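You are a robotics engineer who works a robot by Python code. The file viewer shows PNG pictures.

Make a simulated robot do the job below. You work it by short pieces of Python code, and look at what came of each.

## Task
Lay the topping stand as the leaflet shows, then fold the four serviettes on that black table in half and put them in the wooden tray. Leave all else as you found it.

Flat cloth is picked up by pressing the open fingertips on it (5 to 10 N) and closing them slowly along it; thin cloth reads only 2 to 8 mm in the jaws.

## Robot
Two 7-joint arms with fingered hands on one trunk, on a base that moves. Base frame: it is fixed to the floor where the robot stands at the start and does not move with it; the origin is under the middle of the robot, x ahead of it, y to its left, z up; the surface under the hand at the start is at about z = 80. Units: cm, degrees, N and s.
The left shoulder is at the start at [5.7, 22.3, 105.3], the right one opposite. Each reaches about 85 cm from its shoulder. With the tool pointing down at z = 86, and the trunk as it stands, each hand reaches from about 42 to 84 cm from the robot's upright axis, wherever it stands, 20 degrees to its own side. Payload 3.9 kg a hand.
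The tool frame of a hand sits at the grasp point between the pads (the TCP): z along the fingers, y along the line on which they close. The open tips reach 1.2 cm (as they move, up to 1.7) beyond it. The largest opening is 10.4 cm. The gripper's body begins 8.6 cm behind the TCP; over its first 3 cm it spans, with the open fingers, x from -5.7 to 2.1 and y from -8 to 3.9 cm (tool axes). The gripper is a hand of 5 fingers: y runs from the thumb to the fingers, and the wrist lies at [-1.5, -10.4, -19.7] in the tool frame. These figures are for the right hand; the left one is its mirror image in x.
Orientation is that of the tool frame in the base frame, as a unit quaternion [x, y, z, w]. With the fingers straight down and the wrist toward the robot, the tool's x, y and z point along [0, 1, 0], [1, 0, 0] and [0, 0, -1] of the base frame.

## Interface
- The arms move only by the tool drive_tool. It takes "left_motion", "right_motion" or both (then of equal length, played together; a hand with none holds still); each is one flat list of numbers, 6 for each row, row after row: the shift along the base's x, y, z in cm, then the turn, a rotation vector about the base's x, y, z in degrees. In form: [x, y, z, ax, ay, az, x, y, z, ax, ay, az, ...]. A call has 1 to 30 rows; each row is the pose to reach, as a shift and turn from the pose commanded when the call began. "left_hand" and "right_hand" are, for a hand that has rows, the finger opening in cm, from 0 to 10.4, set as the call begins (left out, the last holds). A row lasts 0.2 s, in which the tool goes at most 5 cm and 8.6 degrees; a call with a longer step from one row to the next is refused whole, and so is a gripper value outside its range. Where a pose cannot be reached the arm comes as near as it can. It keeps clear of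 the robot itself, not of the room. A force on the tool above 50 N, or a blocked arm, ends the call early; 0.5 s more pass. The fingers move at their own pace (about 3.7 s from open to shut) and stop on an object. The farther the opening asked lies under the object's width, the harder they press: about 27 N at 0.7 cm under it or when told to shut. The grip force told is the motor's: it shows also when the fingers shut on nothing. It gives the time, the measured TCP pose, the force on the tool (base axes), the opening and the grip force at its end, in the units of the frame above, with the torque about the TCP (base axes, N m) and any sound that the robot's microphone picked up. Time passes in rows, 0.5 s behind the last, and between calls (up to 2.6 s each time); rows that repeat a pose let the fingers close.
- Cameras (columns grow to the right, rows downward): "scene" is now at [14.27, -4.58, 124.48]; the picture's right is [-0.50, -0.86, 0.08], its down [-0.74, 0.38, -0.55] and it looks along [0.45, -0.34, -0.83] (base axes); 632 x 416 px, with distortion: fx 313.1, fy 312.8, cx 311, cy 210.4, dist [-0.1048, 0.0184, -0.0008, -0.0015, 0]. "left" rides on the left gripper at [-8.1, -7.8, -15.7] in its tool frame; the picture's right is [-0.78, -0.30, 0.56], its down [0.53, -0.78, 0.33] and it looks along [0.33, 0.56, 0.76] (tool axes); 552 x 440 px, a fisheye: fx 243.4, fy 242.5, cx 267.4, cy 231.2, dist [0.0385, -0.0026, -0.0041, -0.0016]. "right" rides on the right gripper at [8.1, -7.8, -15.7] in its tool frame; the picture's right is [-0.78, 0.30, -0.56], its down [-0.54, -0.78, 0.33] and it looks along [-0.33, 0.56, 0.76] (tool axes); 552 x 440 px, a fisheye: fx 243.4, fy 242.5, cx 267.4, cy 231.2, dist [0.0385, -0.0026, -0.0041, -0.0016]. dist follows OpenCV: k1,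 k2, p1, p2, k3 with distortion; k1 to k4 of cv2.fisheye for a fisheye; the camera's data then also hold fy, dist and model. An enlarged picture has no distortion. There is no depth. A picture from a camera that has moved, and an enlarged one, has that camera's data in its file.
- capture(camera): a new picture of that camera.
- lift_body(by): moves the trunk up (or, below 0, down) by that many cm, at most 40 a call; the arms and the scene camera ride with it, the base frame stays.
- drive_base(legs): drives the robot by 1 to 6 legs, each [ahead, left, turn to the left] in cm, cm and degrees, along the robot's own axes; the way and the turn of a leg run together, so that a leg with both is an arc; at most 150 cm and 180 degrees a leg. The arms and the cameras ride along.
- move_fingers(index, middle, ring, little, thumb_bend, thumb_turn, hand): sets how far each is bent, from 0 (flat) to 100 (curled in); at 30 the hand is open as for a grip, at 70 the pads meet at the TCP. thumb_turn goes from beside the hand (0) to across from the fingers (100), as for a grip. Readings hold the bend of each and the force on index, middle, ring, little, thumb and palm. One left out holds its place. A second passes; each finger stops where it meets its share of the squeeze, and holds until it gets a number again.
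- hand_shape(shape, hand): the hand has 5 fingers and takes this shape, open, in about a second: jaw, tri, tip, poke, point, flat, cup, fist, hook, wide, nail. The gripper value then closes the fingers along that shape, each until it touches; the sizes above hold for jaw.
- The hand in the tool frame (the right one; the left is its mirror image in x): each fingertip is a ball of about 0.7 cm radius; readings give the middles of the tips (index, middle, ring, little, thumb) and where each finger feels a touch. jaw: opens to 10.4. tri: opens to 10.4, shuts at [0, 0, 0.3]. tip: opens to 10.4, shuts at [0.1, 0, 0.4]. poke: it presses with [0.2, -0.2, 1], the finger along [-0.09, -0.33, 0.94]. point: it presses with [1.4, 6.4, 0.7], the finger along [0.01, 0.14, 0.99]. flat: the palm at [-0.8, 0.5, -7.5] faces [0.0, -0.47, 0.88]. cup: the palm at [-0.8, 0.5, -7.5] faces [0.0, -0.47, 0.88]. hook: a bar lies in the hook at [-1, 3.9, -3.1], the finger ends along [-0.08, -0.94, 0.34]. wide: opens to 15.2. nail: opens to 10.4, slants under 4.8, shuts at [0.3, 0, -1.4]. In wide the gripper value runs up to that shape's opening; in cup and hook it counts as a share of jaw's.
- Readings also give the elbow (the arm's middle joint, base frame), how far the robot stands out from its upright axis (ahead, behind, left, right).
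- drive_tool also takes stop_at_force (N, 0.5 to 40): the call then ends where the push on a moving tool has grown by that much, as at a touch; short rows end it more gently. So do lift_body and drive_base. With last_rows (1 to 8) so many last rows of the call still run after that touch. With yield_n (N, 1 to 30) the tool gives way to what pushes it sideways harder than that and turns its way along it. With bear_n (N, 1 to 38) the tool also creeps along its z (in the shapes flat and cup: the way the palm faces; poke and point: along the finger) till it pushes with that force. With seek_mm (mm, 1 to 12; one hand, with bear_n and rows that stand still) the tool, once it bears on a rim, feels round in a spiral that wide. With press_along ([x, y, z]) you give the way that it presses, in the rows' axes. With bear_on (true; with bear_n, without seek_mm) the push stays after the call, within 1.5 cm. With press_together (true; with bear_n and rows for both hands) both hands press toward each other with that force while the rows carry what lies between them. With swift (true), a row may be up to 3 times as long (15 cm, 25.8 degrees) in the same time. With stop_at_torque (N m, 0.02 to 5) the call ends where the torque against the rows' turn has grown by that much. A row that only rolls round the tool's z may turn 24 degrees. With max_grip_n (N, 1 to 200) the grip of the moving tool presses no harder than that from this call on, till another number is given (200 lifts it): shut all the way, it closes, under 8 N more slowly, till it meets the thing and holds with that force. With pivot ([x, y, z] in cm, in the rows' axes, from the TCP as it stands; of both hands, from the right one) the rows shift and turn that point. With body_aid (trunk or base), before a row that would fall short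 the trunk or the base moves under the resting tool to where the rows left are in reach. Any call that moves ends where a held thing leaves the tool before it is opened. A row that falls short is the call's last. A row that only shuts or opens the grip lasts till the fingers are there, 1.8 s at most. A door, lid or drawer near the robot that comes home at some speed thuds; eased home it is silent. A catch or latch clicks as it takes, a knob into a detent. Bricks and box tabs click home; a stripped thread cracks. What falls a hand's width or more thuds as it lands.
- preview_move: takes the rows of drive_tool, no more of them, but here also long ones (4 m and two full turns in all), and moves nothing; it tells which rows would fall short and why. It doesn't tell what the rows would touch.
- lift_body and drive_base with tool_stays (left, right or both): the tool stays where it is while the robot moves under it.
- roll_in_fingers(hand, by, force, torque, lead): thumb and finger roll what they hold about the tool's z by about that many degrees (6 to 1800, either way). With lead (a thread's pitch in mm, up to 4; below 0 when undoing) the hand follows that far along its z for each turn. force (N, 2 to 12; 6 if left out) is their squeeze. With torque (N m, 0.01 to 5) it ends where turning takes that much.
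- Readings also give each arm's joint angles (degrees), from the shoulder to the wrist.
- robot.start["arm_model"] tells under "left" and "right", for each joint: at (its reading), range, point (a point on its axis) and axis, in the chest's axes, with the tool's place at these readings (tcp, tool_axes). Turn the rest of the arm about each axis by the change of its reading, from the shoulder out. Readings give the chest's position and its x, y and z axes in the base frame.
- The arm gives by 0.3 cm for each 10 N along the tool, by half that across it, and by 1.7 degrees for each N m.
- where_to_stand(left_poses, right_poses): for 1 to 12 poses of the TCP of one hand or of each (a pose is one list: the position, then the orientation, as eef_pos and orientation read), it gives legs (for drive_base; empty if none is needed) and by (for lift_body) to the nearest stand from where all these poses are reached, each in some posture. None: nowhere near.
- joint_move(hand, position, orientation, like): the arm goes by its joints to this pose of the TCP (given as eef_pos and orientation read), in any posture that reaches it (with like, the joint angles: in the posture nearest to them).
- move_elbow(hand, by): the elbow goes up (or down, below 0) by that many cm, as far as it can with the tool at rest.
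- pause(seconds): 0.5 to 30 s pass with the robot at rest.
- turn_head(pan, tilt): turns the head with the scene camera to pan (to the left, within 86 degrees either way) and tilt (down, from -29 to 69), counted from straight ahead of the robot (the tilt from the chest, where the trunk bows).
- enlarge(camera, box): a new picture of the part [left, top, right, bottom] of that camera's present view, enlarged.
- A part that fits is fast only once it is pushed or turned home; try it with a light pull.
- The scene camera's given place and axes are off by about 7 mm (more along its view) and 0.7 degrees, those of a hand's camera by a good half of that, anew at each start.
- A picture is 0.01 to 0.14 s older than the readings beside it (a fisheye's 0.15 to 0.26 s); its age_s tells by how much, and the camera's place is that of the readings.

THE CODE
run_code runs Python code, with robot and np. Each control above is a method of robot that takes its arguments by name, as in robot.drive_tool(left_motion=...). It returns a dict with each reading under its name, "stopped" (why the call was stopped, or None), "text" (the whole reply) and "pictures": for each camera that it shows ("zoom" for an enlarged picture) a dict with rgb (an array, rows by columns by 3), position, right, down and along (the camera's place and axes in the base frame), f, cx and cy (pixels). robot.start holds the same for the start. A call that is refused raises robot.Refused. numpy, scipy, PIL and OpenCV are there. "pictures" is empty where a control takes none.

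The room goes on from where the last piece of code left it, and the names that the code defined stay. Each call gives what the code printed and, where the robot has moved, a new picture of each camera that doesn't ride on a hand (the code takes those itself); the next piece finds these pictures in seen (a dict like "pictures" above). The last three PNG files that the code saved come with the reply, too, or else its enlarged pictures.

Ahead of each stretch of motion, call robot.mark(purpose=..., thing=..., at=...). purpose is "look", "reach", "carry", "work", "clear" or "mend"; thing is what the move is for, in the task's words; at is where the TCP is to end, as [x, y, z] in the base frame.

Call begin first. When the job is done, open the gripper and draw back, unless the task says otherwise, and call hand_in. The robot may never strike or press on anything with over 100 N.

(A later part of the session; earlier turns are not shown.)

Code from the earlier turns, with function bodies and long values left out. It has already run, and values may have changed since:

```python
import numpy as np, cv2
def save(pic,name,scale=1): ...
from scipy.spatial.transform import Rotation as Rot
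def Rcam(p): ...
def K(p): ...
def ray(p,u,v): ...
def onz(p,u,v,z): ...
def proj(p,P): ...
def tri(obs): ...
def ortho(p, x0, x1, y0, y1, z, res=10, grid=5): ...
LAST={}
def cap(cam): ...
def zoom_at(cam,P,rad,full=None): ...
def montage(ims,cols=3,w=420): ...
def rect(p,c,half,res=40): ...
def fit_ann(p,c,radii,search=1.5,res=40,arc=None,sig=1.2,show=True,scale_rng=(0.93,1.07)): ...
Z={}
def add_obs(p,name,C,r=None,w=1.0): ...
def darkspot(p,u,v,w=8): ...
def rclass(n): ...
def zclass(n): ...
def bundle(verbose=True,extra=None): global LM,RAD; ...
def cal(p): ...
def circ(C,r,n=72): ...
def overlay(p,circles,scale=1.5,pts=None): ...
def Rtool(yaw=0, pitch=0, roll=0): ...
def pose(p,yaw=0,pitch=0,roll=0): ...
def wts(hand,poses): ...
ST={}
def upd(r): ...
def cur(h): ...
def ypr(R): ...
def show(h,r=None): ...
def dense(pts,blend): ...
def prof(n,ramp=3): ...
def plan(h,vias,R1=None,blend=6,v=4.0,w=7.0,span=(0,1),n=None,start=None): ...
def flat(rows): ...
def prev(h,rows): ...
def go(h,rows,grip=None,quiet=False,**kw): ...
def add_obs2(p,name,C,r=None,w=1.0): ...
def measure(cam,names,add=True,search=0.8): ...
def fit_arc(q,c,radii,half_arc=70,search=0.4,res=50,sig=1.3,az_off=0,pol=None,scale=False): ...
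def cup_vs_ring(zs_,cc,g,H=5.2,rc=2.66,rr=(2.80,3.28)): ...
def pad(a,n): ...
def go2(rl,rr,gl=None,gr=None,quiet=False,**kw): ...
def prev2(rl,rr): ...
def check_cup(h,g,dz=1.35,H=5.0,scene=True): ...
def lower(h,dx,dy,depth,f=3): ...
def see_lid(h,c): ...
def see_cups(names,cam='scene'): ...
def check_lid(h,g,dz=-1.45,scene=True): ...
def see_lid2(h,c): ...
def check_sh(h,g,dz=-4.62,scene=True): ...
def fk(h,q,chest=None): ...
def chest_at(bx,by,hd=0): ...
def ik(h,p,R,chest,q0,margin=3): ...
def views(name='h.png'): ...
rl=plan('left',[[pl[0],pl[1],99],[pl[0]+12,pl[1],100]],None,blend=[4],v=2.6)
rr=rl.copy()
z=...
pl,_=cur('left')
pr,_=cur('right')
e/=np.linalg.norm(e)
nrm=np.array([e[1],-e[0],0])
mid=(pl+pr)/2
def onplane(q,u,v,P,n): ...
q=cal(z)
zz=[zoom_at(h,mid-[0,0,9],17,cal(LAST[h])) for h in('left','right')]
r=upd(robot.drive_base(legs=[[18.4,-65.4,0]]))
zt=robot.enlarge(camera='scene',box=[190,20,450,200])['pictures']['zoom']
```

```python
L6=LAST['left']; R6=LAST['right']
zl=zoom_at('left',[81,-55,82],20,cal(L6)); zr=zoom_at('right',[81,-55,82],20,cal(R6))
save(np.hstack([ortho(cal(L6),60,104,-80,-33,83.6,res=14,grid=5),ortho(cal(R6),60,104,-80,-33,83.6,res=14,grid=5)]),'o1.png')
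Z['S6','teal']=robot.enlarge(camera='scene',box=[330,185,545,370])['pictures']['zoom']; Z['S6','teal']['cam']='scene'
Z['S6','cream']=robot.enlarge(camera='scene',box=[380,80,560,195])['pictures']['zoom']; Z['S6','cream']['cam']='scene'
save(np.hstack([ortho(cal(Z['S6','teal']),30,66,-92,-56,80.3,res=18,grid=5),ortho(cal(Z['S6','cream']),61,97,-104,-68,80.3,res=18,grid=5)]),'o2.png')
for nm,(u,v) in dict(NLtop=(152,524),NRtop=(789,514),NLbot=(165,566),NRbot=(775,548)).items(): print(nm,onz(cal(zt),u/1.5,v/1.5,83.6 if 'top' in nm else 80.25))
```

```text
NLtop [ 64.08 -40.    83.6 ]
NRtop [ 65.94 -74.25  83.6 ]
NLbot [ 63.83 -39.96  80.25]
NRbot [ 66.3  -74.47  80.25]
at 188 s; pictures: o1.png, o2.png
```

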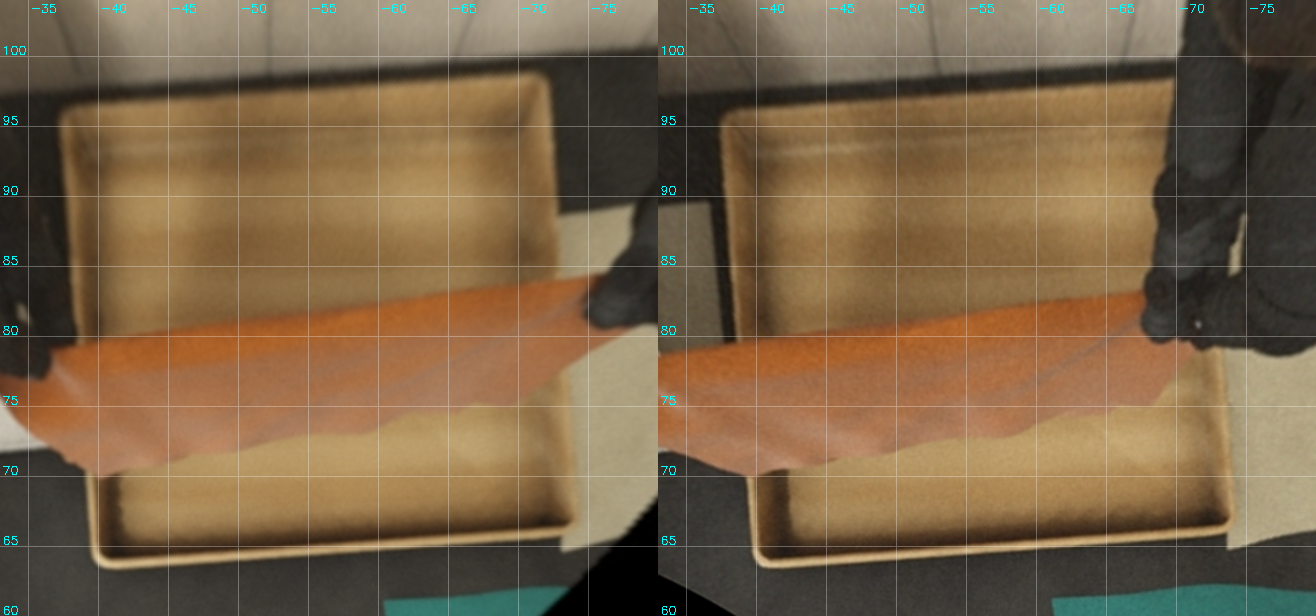

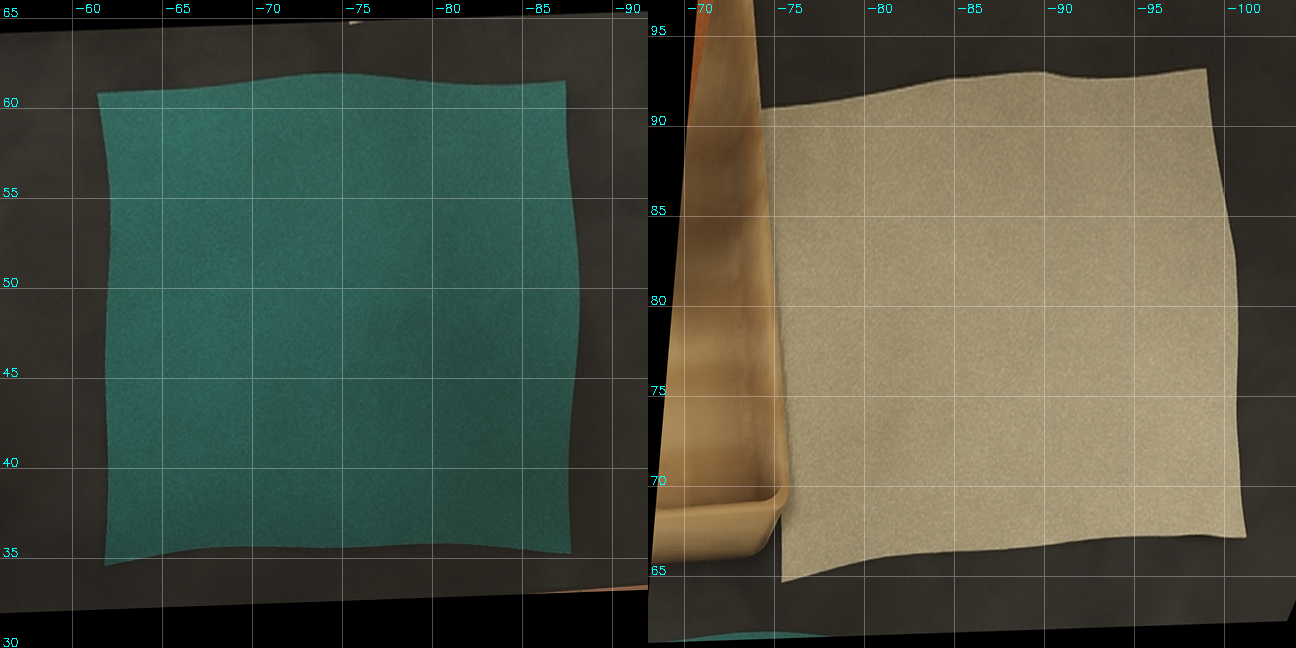

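```python
TC=np.array([81.2,-55.7]); TA=4.2; FLOOR=81.0
def tray(u,v,z):
    a=np.radians(TA); return np.array([TC[0]+u*np.cos(a)-v*np.sin(a),TC[1]+u*np.sin(a)+v*np.cos(a),z])
def pair():
    pl,Rl=cur('left'); pr,Rr=cur('right'); e=pl-pr; return (pl+pr)/2,np.degrees(np.arctan2(-e[0],e[1])),np.linalg.norm(e[:2])
def pair_rows(M,dyaw=None,dpitch=None):
    """M: absolute midpoints per row; dyaw, dpitch per row (from now)"""
    M=np.array(M,float); n=len(M); m0,yaw0,d=pair(); out={}
    dyaw=np.zeros(n) if dyaw is None else np.array(dyaw,float); dpitch=np.zeros(n) if dpitch is None else np.array(dpitch,float)
    e=np.array([-np.sin(np.radians(yaw0)),np.cos(np.radians(yaw0)),0])
    for h in('left','right'):
        p0,_=cur(h); rows=[]
        for k in range(n):
            Rz=Rot.from_euler('z',dyaw[k],degrees=True); Rr_=Rz*Rot.from_rotvec(-e*np.radians(dpitch[k]))
            rows.append(np.concatenate([M[k]+Rz.apply(p0-m0)-p0,Rr_.as_rotvec(degrees=True)]))
        out[h]=np.array(rows)
    return out['left'],out['right']
def pair_plan(vias,dyaw=0,dpitch=0,v=3.0,blend=5,span=(0,1)):
    m0,_,_=pair(); r=plan('left',vias,None,blend=blend,v=v,start=(m0,np.eye(3))); n=len(r); u=np.clip((prof(n,min(3,n/2))-span[0])/(span[1]-span[0]),0,1)
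    return pair_rows(r[:,:3]+m0,u*dyaw,u*dpitch)
m0,yw,d=pair(); print(m0,yw,d)
rl,rr=pair_plan([tray(0,-0.7,99.5),tray(12,-0.7,FLOOR+15.5)],TA-yw,15,v=2.6,blend=8)
r=prev2(rl,rr)
if 'every row is in reach' in r['text']:
    go2(rl,rr); views(); print(ST['left_elbow'],ST['right_elbow'])
    z=zoom_at('scene',tray(8,0,86),20,cal(cap('scene'))); save(z,'z.png',1.5)
```

```text
[ 71.88 -53.85 100.04] 4.62735862679924 20.948281552432896
preview 12 every row is in reach
left fingertips at the last pose, as now bent (base frame): [[92.9, -46.2, 96.2], [92.7, -44.2, 96.1], [90.5, -42.8, 102.8], [90.2, -41.6, 103.2], [92.2, -45.2, 96.1]]
right fingertips at the last pose, as now bent (base frame): [[93.3, -65.4, 96.2], [94.6, -67.0, 96.4], [92.5, -68.7, 102.9], [92.5, -69.9, 103.3], [93.6, -66.2, 96.4]]
t 191.6 stopped: None base [14.84, -56.67, 0.3] chest [16.48, -56.75, 106.09]
  left [ 92.49 -45.15  96.52] ypr [-2.72 15.07  2.32] F [-0.1, 0.5, -0.1] w 0.0 grip 19.6 ff [0.0, 0.0, 0.0, 0.0, 0.0, 0.0] q [103.2, 15.6, -81.3, 52.7, 54.1, -58.3, 39.7]
  right [ 94.07 -66.09  96.52] ypr [13.15 14.81 -2.21] F [0.2, -0.6, 0.3] w 0.0 grip 2.9 ff [0.0, 0.1, 0.0, 0.1, 0.0, 0.0] q [104.7, 12.6, -84.4, 43.1, 68.4, -50.0, 22.9]
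  >> ["left joints allow a turn about the tool's z of: [40.0, -50.0]", "right joints allow a turn about the tool's z of: [50.0, -20.0]"]
[51.8, -27.3, 108.0] [52.4, -84.1, 108.8]
at 192 s; pictures: scene, h.png, z.png
```

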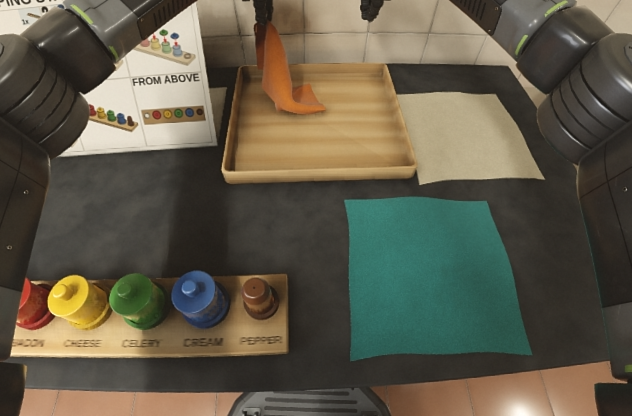

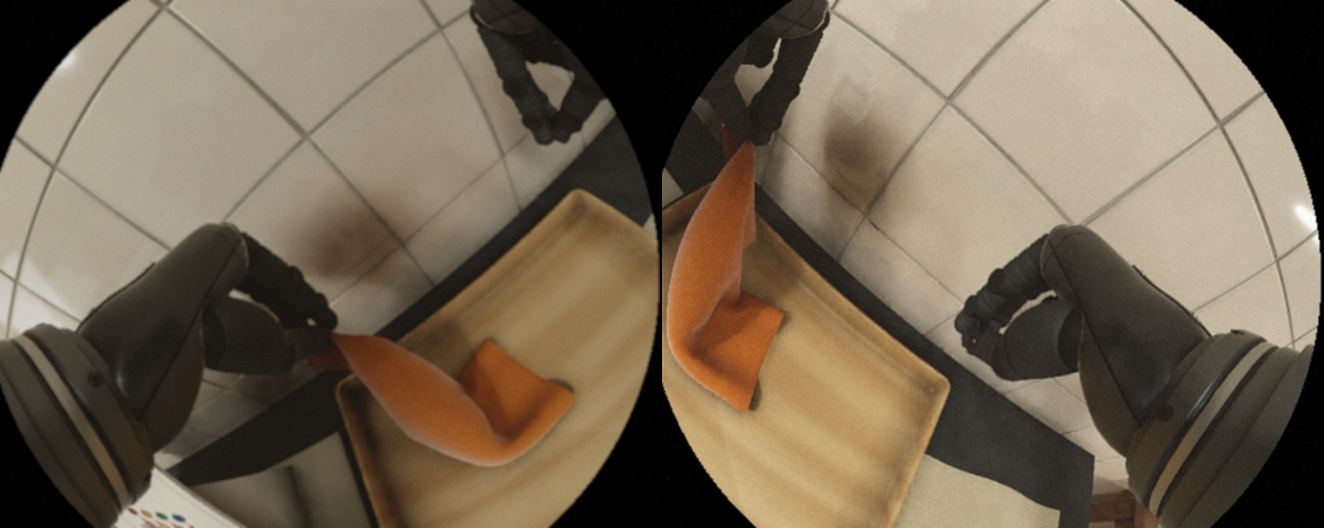

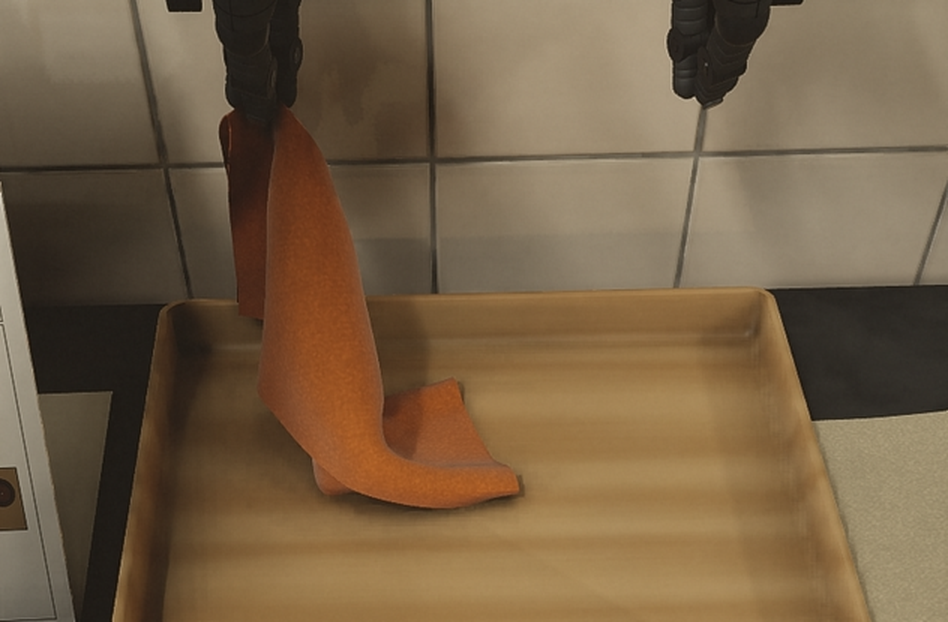

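```python
print(ST['left_fingertips'],ST['left_bend']); print(ST['right_fingertips'],ST['right_bend'])
q=cal(z)
for nm,(u,v) in dict(c1=(455,380),fold=(520,485),bulge=(440,508),c2=(325,495),knee=(385,440)).items(): print(nm,onz(q,u/1.5,v/1.5,81.3))
P=onz(q,440/1.5,450/1.5,82)
zs=[zoom_at(h,P,9,cal(LAST[h])) for h in('left','right','scene')]
save(zs[0],'z1.png',1.6); save(zs[1],'z2.png',1.6); save(zs[2],'z3.png',1.6)
```

```text
[[-1.01, 0.32, 0.48], [0.97, 0.04, 0.44], [2.46, -0.41, -6.53], [3.74, -0.58, -7.02], [-0.09, -0.49, 0.3]] [70.0, 71.0, 100.0, 100.0, 70.0, 100.0]
[[0.84, 0.2, 0.39], [-0.81, 0.16, 0.31], [-2.55, -0.72, -5.88], [-3.61, -0.88, -6.4], [-0.05, -0.38, 0.18]] [71.0, 71.0, 97.0, 98.0, 71.0, 100.0]
c1 [ 92.58 -54.21  81.3 ]
fold [ 83.76 -57.98  81.3 ]
bulge [ 81.83 -53.84  81.3 ]
c2 [ 82.64 -47.77  81.3 ]
knee [ 87.2  -50.61  81.3 ]
at 192 s; pictures: z1.png, z2.png, z3.png
```

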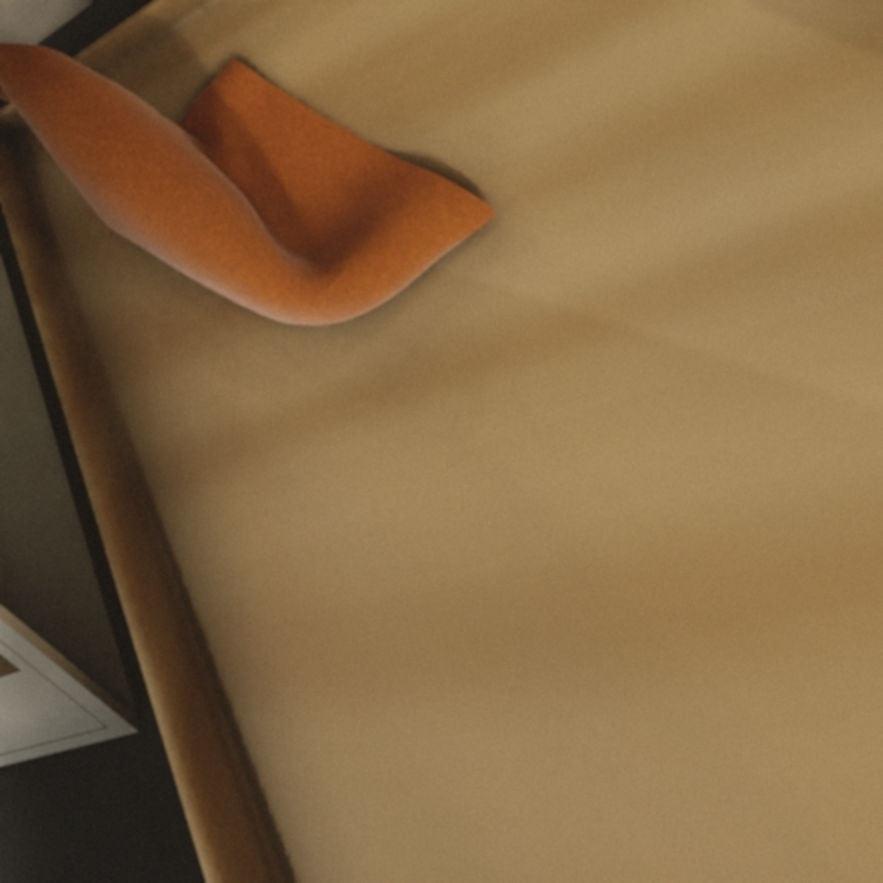

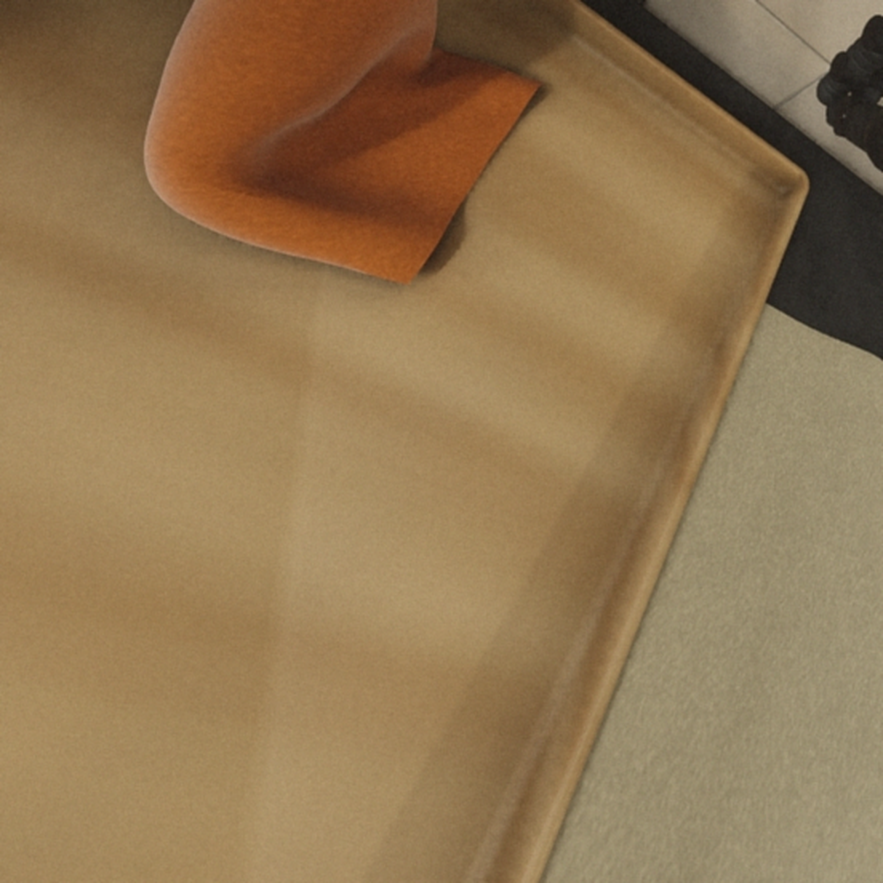

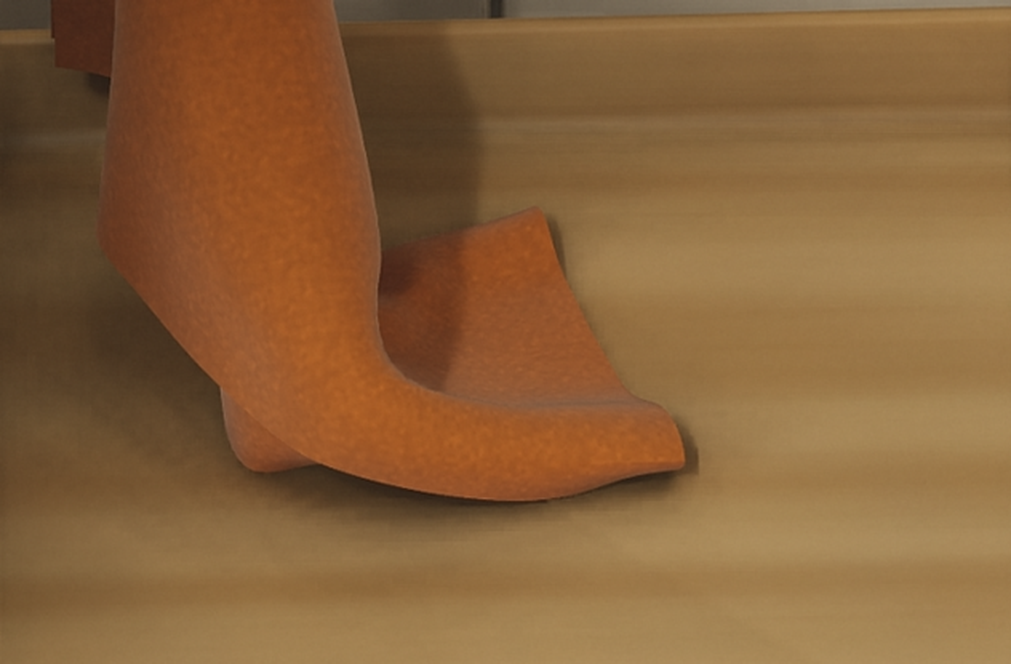

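```python
robot.mark(purpose='mend',thing='orange serviette',at=[68,-45,89])
rl=plan('left',[[80,-45.2,91.5],[68,-45,89]],Rtool(-3,0),blend=[6],v=1.8)
rr=plan('right',[[79,-69,98]],Rtool(15,0),n=len(rl))
r=prev2(rl,rr)
if 'every row is in reach' in r['text']:
    go2(rl,rr); views(); print(ST['left_fingertips'])
    z=zoom_at('scene',tray(-2,3,83),19,cal(cap('scene'))); save(z,'z.png',1.5)
```

```text
preview 18 every row is in reach
left fingertips at the last pose, as now bent (base frame): [[68.2, -46.0, 88.6], [68.1, -44.0, 88.5], [67.7, -42.5, 95.5], [67.6, -41.3, 95.9], [67.5, -45.1, 88.7]]
right fingertips at the last pose, as now bent (base frame): [[78.9, -68.0, 97.6], [79.4, -69.8, 97.7], [78.9, -71.5, 103.9], [79.2, -72.6, 104.5], [78.6, -69.1, 97.8]]
t 195.9 stopped: None base [14.84, -56.67, 0.3] chest [16.36, -56.74, 106.1]
  left [ 67.92 -45.01  88.95] ypr [-3.24 -0.33  0.15] F [0.1, 0.2, -0.2] w 0.0 grip 19.5 ff [0.0, 0.0, 0.1, 0.0, 0.0, 0.0] q [98.8, 39.5, -83.2, 112.0, 57.7, -82.8, 69.4]
  right [ 78.94 -68.93  97.97] ypr [14.38  0.07 -0.09] F [0.4, -0.2, 0.2] w 0.0 grip 3.0 ff [0.0, 0.1, 0.0, 0.0, 0.0, 0.1] q [109.7, 31.9, -84.0, 80.9, 75.1, -72.5, 37.1]
  >> ["left joints allow a turn about the tool's z of: [210.0, -140.0]", "right joints allow a turn about the tool's z of: [110.0, -80.0]"]
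[[-0.97, 0.41, 0.39], [0.97, 0.04, 0.44], [2.46, -0.41, -6.53], [3.74, -0.58, -7.02], [-0.08, -0.41, 0.29]]
at 196 s; pictures: scene, h.png, z.png
```

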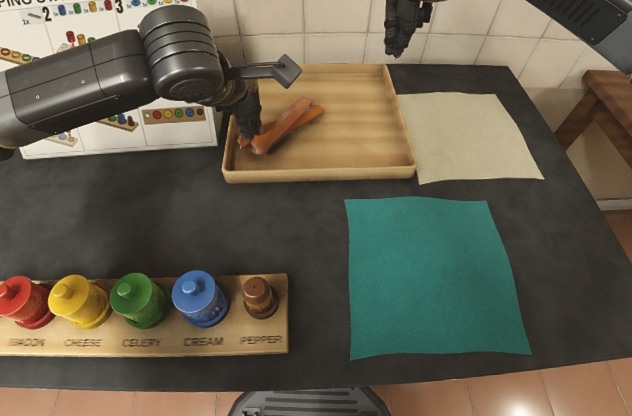

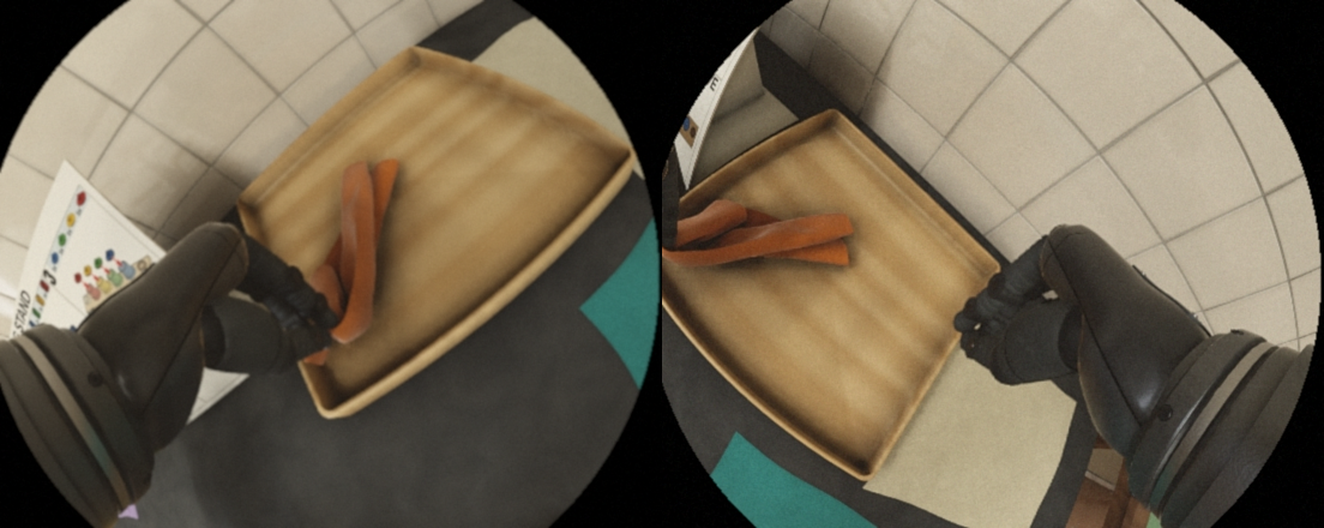

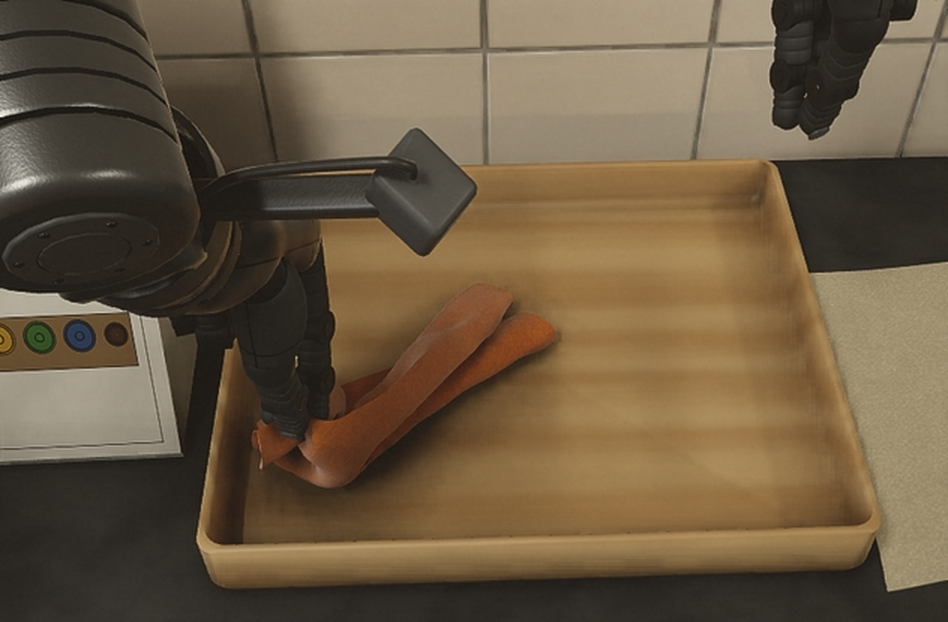

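```python
robot.mark(purpose='mend',thing='orange serviette',at=[75,-49,110])
rl=plan('left',[[70,-46,97],[75,-49,110.5]],Rtool(-3,0),blend=[6],v=2.5)
r=prev('left',rl)
if 'every row is in reach' in r['text']:
    go('left',rl); views()
    z=zoom_at('scene',[75,-49,94],16,cal(cap('scene'))); save(z,'z.png',1.5)
    z2=zoom_at('right',[75,-49,92],14,cal(LAST['right'])); save(z2,'z2.png',1.5)
```

```text
preview left 13 every row is in reach
left fingertips at the last pose, as now bent (base frame): [[75.4, -50.0, 110.1], [75.2, -48.0, 110.1], [74.8, -46.5, 117.1], [74.6, -45.2, 117.5], [74.7, -49.1, 110.2]]
t 199.6 stopped: None base [14.84, -56.67, 0.3] chest [16.39, -56.78, 106.1]
  left [ 75.07 -49.02 110.46] ypr [-2.76  0.25 -0.4 ] F [0.0, 0.1, -0.3] w 0.0 grip 20.0 ff [0.1, 0.0, 0.0, 0.0, 0.1, 0.0] q [119.4, 20.8, -74.8, 75.4, 73.5, -92.5, 49.6]
  >> ["left joints allow a turn about the tool's z of: [90.0, -80.0]"]
at 201 s; pictures: scene, h.png, z.png, z2.png
```

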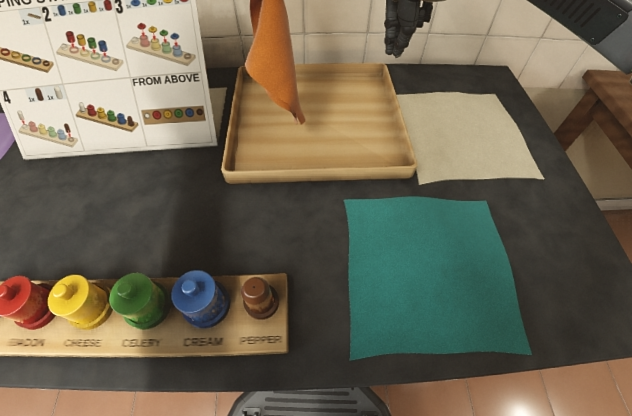

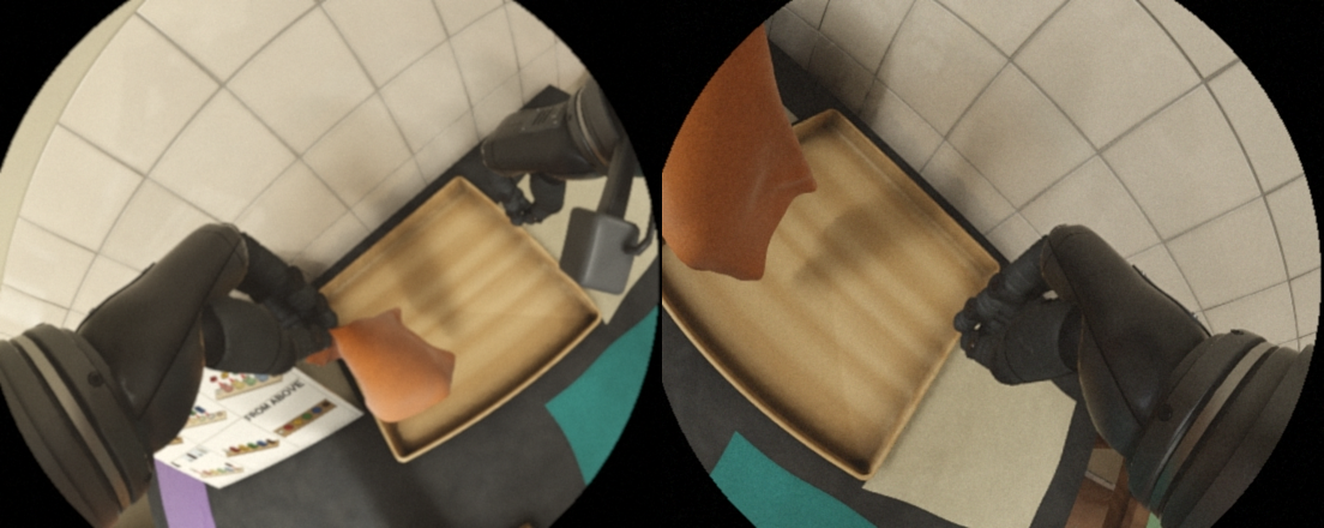

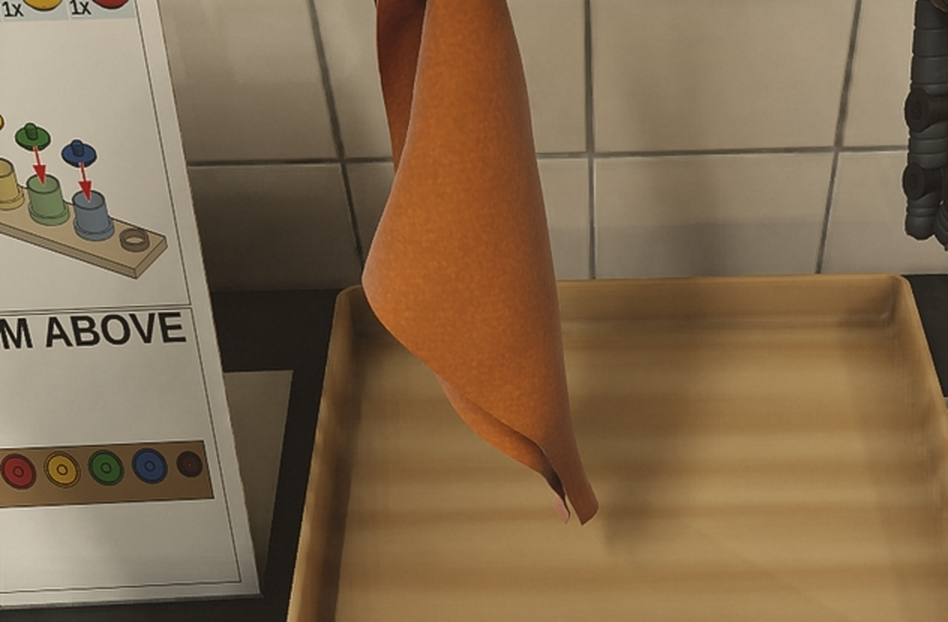

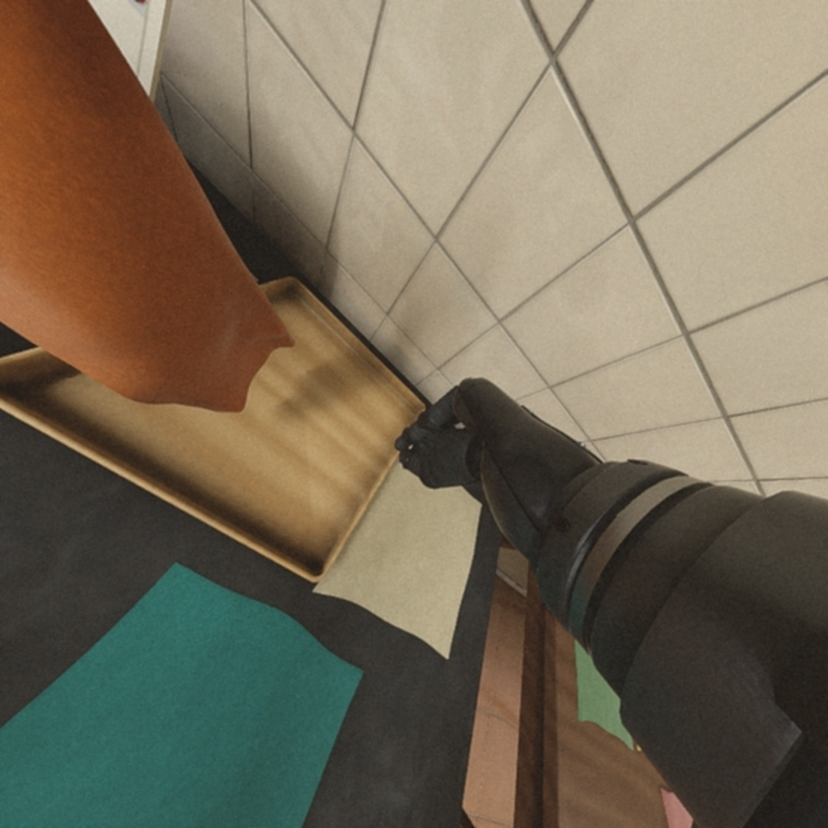

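```python
def enl(cam,box):
    z=robot.enlarge(camera=cam,box=box)['pictures']['zoom']; z['cam']=cam; return z
a=enl('left',[250,240,400,365]); b=enl('right',[10,100,150,245]); c=enl('scene',[225,30,345,135])
save(a,'z1.png',1.5); save(b,'z2.png',1.5); save(c,'z3.png',1.5)
for nm,(u,v) in dict(tipR=(585,522),tipL=(566,520),kink=(365,285)).items():
    print(nm,[np.round(onz(cal(z),u/1.5,v/1.5,zz),1) for zz in(84,88,92,96)])
for nm,(u,v) in dict(a=(400,310),b=(452,355),c=(450,392),d=(400,422)).items():
    print('L',nm,[np.round(onz(cal(LAST['left']),u/1.2,v/1.2,zz),1) for zz in(84,88,92,96)])
for nm,(u,v) in dict(a=(293,343),b=(240,410),c=(140,402)).items():
    print('R',nm,[np.round(onz(cal(z2),u/1.5,v/1.5,zz),1) for zz in(84,88,92,96)])
```

```text
tipR [array([ 75.3, -53.5,  84. ]), array([ 70.9, -53.9,  88. ]), array([ 66.5, -54.2,  92. ]), array([ 62. , -54.5,  96. ])]
tipL [array([ 75.4, -52.6,  84. ]), array([ 71., -53.,  88.]), array([ 66.6, -53.4,  92. ]), array([ 62.1, -53.8,  96. ])]
kink [array([ 95.5, -39.2,  84. ]), array([ 89.1, -40.9,  88. ]), array([ 82.8, -42.6,  92. ]), array([ 76.4, -44.3,  96. ])]
L a [array([ 84.1, -50.3,  84. ]), array([ 82.4, -50.9,  88. ]), array([ 80.8, -51.5,  92. ]), array([ 79.2, -52.2,  96. ])]
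L b [array([ 74. , -53.6,  84. ]), array([ 73.3, -53.9,  88. ]), array([ 72.6, -54.2,  92. ]), array([ 72. , -54.6,  96. ])]
L c [array([ 69.6, -50.9,  84. ]), array([ 69.4, -51.5,  88. ]), array([ 69.1, -52. ,  92. ]), array([ 68.8, -52.6,  96. ])]
L d [array([ 69.1, -42.6,  84. ]), array([ 68.9, -43.9,  88. ]), array([ 68.7, -45.3,  92. ]), array([ 68.5, -46.7,  96. ])]
R a [array([ 86.1, -48.3,  84. ]), array([ 83.9, -50.3,  88. ]), array([ 81.7, -52.3,  92. ]), array([ 79.4, -54.3,  96. ])]
R b [array([ 74.4, -53. ,  84. ]), array([ 73.8, -54.4,  88. ]), array([ 73.1, -55.7,  92. ]), array([ 72.5, -57.1,  96. ])]
R c [array([ 69.2, -47.5,  84. ]), array([ 69.3, -49.6,  88. ]), array([ 69.3, -51.8,  92. ]), array([ 69.4, -53.9,  96. ])]
at 201 s; pictures: z1.png, z2.png, z3.png
```

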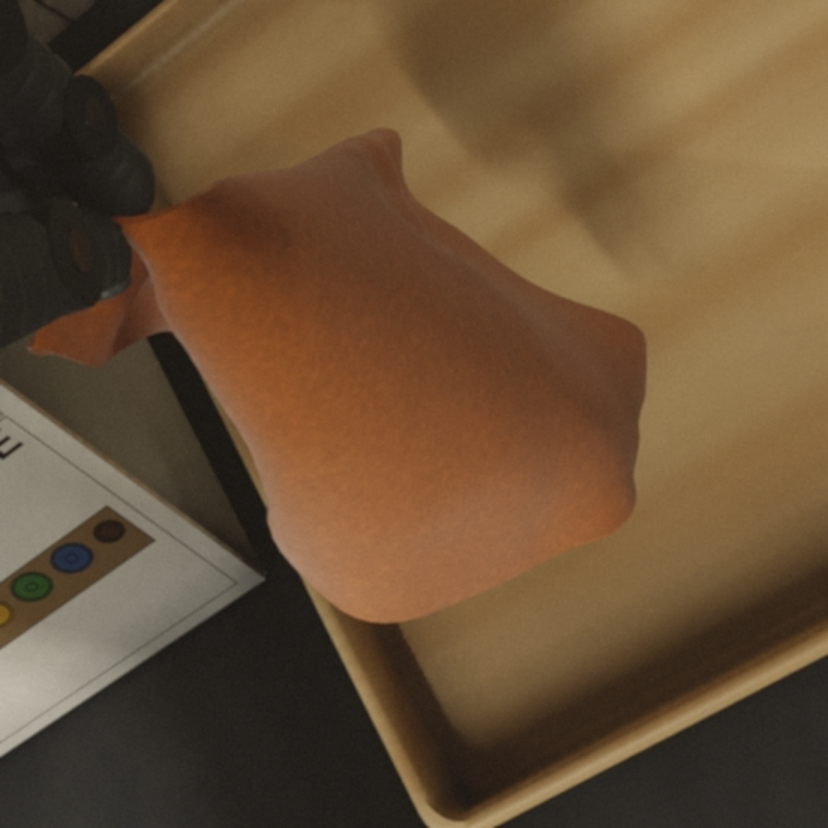

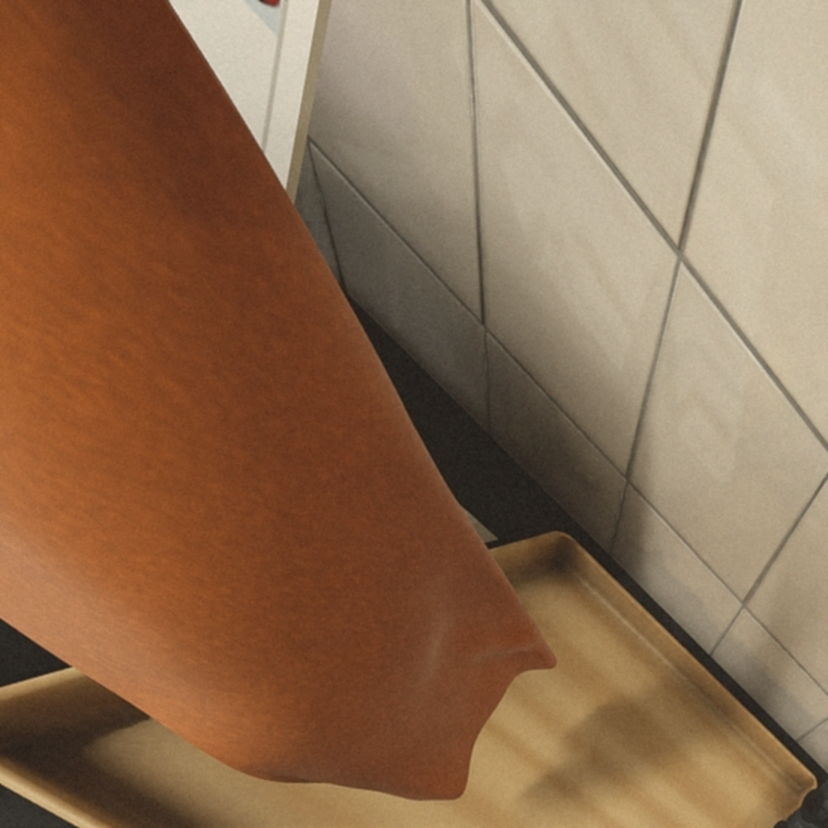

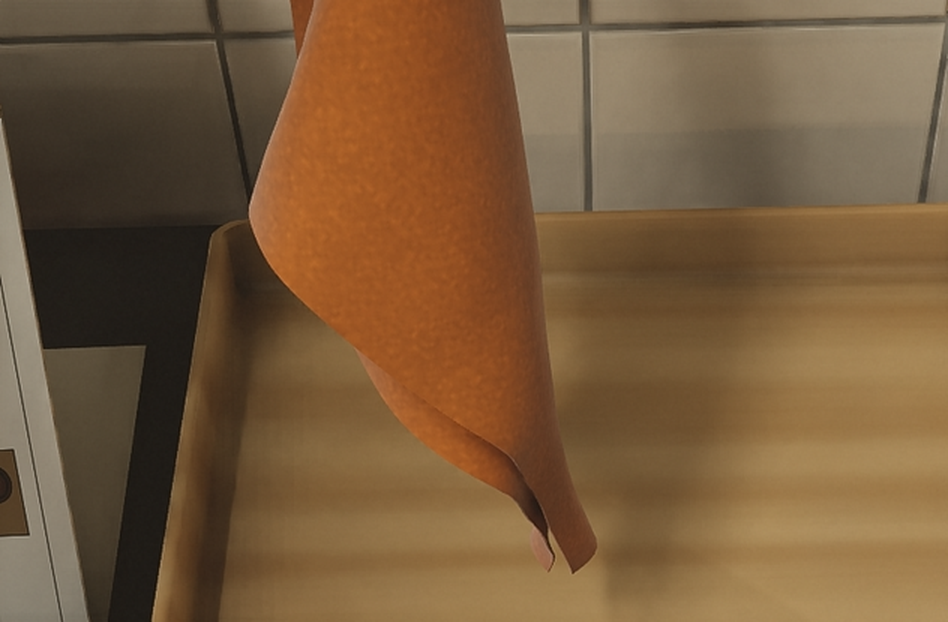

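```python
robot.mark(purpose='mend',thing='orange serviette',at=[74,-44.8,88.5])
r=upd(robot.hand_shape(shape='jaw',hand='right'))
rl=plan('left',[[74,-64.5,108]],Rtool(-8,0),v=1.8)
rr=plan('right',[[77,-87,99]],Rtool(15,0),n=len(rl))
r=prev2(rl,rr)
if 'every row is in reach' in r['text']:
    go2(rl,rr,None,5.0); views()
    z=zoom_at('scene',[75,-65,90],14,cal(cap('scene'))); save(z,'z.png',1.5)
```

```text
preview 12 every row is in reach
left fingertips at the last pose, as now bent (base frame): [[74.2, -65.5, 107.6], [74.2, -63.5, 107.6], [73.9, -62.0, 114.6], [73.9, -60.7, 115.0], [73.6, -64.5, 107.7]]
right fingertips at the last pose, as now bent (base frame): [[82.2, -84.9, 98.5], [82.6, -86.6, 98.4], [83.1, -88.1, 98.8], [82.9, -89.9, 100.4], [71.4, -88.5, 98.8]]
t 206.0 stopped: None base [14.84, -56.67, 0.3] chest [16.39, -56.94, 106.01]
  left [ 73.94 -64.45 108.02] ypr [-8.03 -0.1   0.24] F [-0.1, 0.1, -0.1] w 0.0 grip 19.5 ff [0.0, 0.0, 0.0, 0.1, 0.1, 0.0] q [119.1, -0.1, -76.4, 62.4, 71.1, -89.4, 53.1]
  right [ 77.09 -86.95  98.93] ypr [14.95 -0.3   0.2 ] F [0.7, 0.2, -0.2] w 4.97 grip 0.1 ff [0.0, 0.0, 0.0, 0.0, 0.0, 0.0] q [109.7, 52.6, -81.2, 81.6, 84.4, -72.2, 15.4]
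  >> ["left joints allow a turn about the tool's z of: [80.0, -40.0]", "right joints allow a turn about the tool's z of: [130.0, -70.0]"]
at 206 s; pictures: scene, h.png, z.png
```

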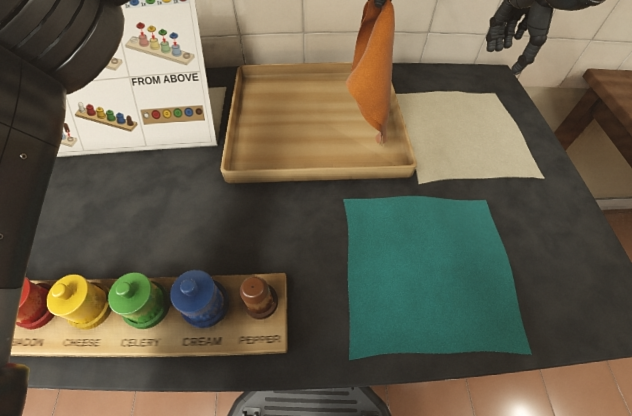

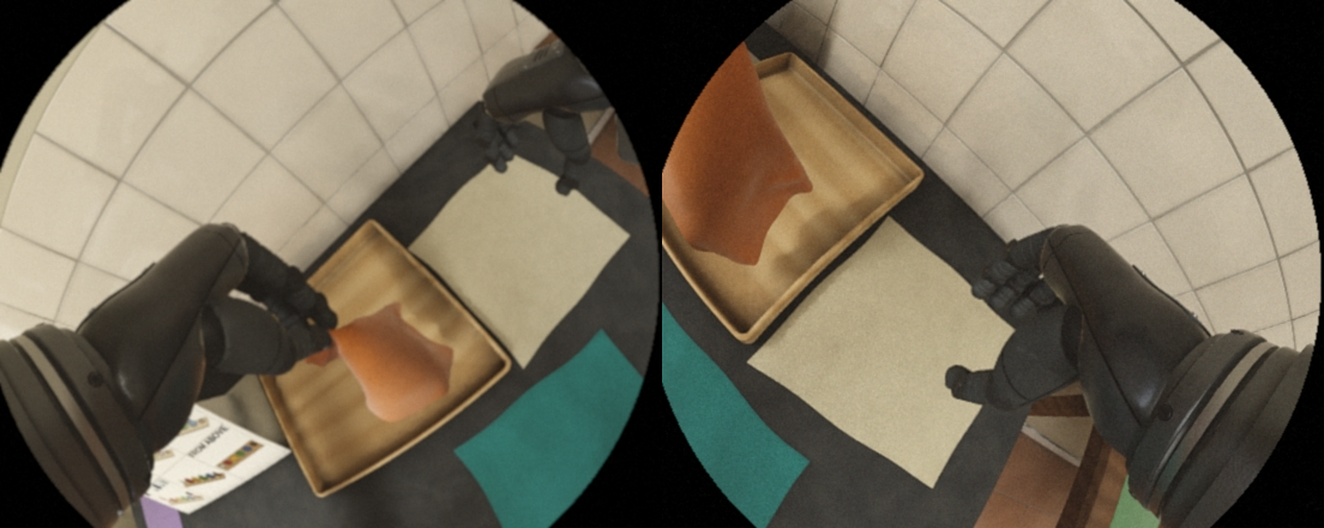

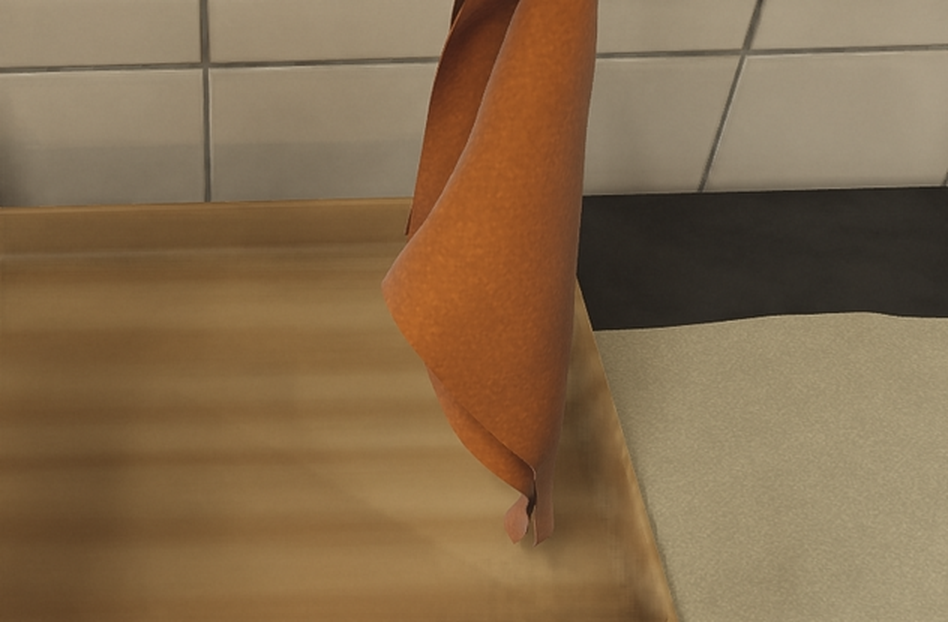

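```python
p0,_=cur('left'); n=20; u=prof(n,3)
th=np.radians(78-u*(78-16)); rad=25.3-1.3*np.sin(np.pi*u)
P=np.stack([np.full(n,74.0),-69.5+rad*np.cos(th),81+rad*np.sin(th)],1); P[0]=(P[0]+p0)/2
rl=np.hstack([P-p0,np.zeros((n,3))]); rl[:,5]=u*5; print(P[[0,1,2,5,10,15,19]])
pr,_=cur('right'); f=np.clip((u-0.35)/0.65,0,1); rr=np.hstack([f[:,None]*(np.array([79,-70,93])-pr),np.zeros((n,3))])
r=prev2(rl,rr)
if 'every row is in reach' in r['text']:
    go2(rl,rr); views()
    z=zoom_at('scene',tray(-4,0,82),17,cal(cap('scene'))); save(z,'z.png',1.5)
    z2=zoom_at('right',[77,-64,82],10,cal(LAST['right'])); save(ortho(cal(z2),66,88,-76,-52,81.4,res=35,grid=2),'z2.png')
```

```text
[[ 73.97 -64.22 106.84]
 [ 74.   -63.23 105.35]
 [ 74.   -62.01 104.79]
 [ 74.   -57.92 102.41]
 [ 74.   -52.03  97.49]
 [ 74.   -47.12  91.49]
 [ 74.   -45.18  87.97]]
preview 20 every row is in reach
left fingertips at the last pose, as now bent (base frame): [[74.4, -46.2, 87.6], [74.2, -44.2, 87.6], [73.8, -42.7, 94.6], [73.6, -41.5, 95.0], [73.6, -45.3, 87.7]]
right fingertips at the last pose, as now bent (base frame): [[81.9, -68.6, 92.6], [82.3, -70.2, 92.6], [82.8, -71.7, 93.0], [83.5, -73.2, 94.2], [75.8, -70.9, 92.7]]
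t 211.6 stopped: None base [14.84, -56.67, 0.3] chest [16.36, -56.76, 106.15]
  left [ 74.   -45.16  88.04] ypr [-3.24 -0.17  0.32] F [0.0, 0.1, -0.1] w 0.0 grip 19.9 ff [0.0, 0.0, 0.1, 0.1, 0.0, 0.0] q [98.5, 34.6, -84.6, 97.8, 57.7, -76.7, 62.0]
  right [ 78.99 -70.01  93.03] ypr [14.95 -0.32  0.04] F [0.3, -0.3, 0.4] w 4.97 grip 0.1 ff [0.0, 0.0, 0.1, 0.1, 0.0, 0.0] q [105.2, 34.4, -85.8, 83.3, 72.5, -68.0, 37.5]
  >> ["left joints allow a turn about the tool's z of: [130.0, -130.0]", "right joints allow a turn about the tool's z of: [110.0, -80.0]"]
at 212 s; pictures: scene, h.png, z.png, z2.png
```

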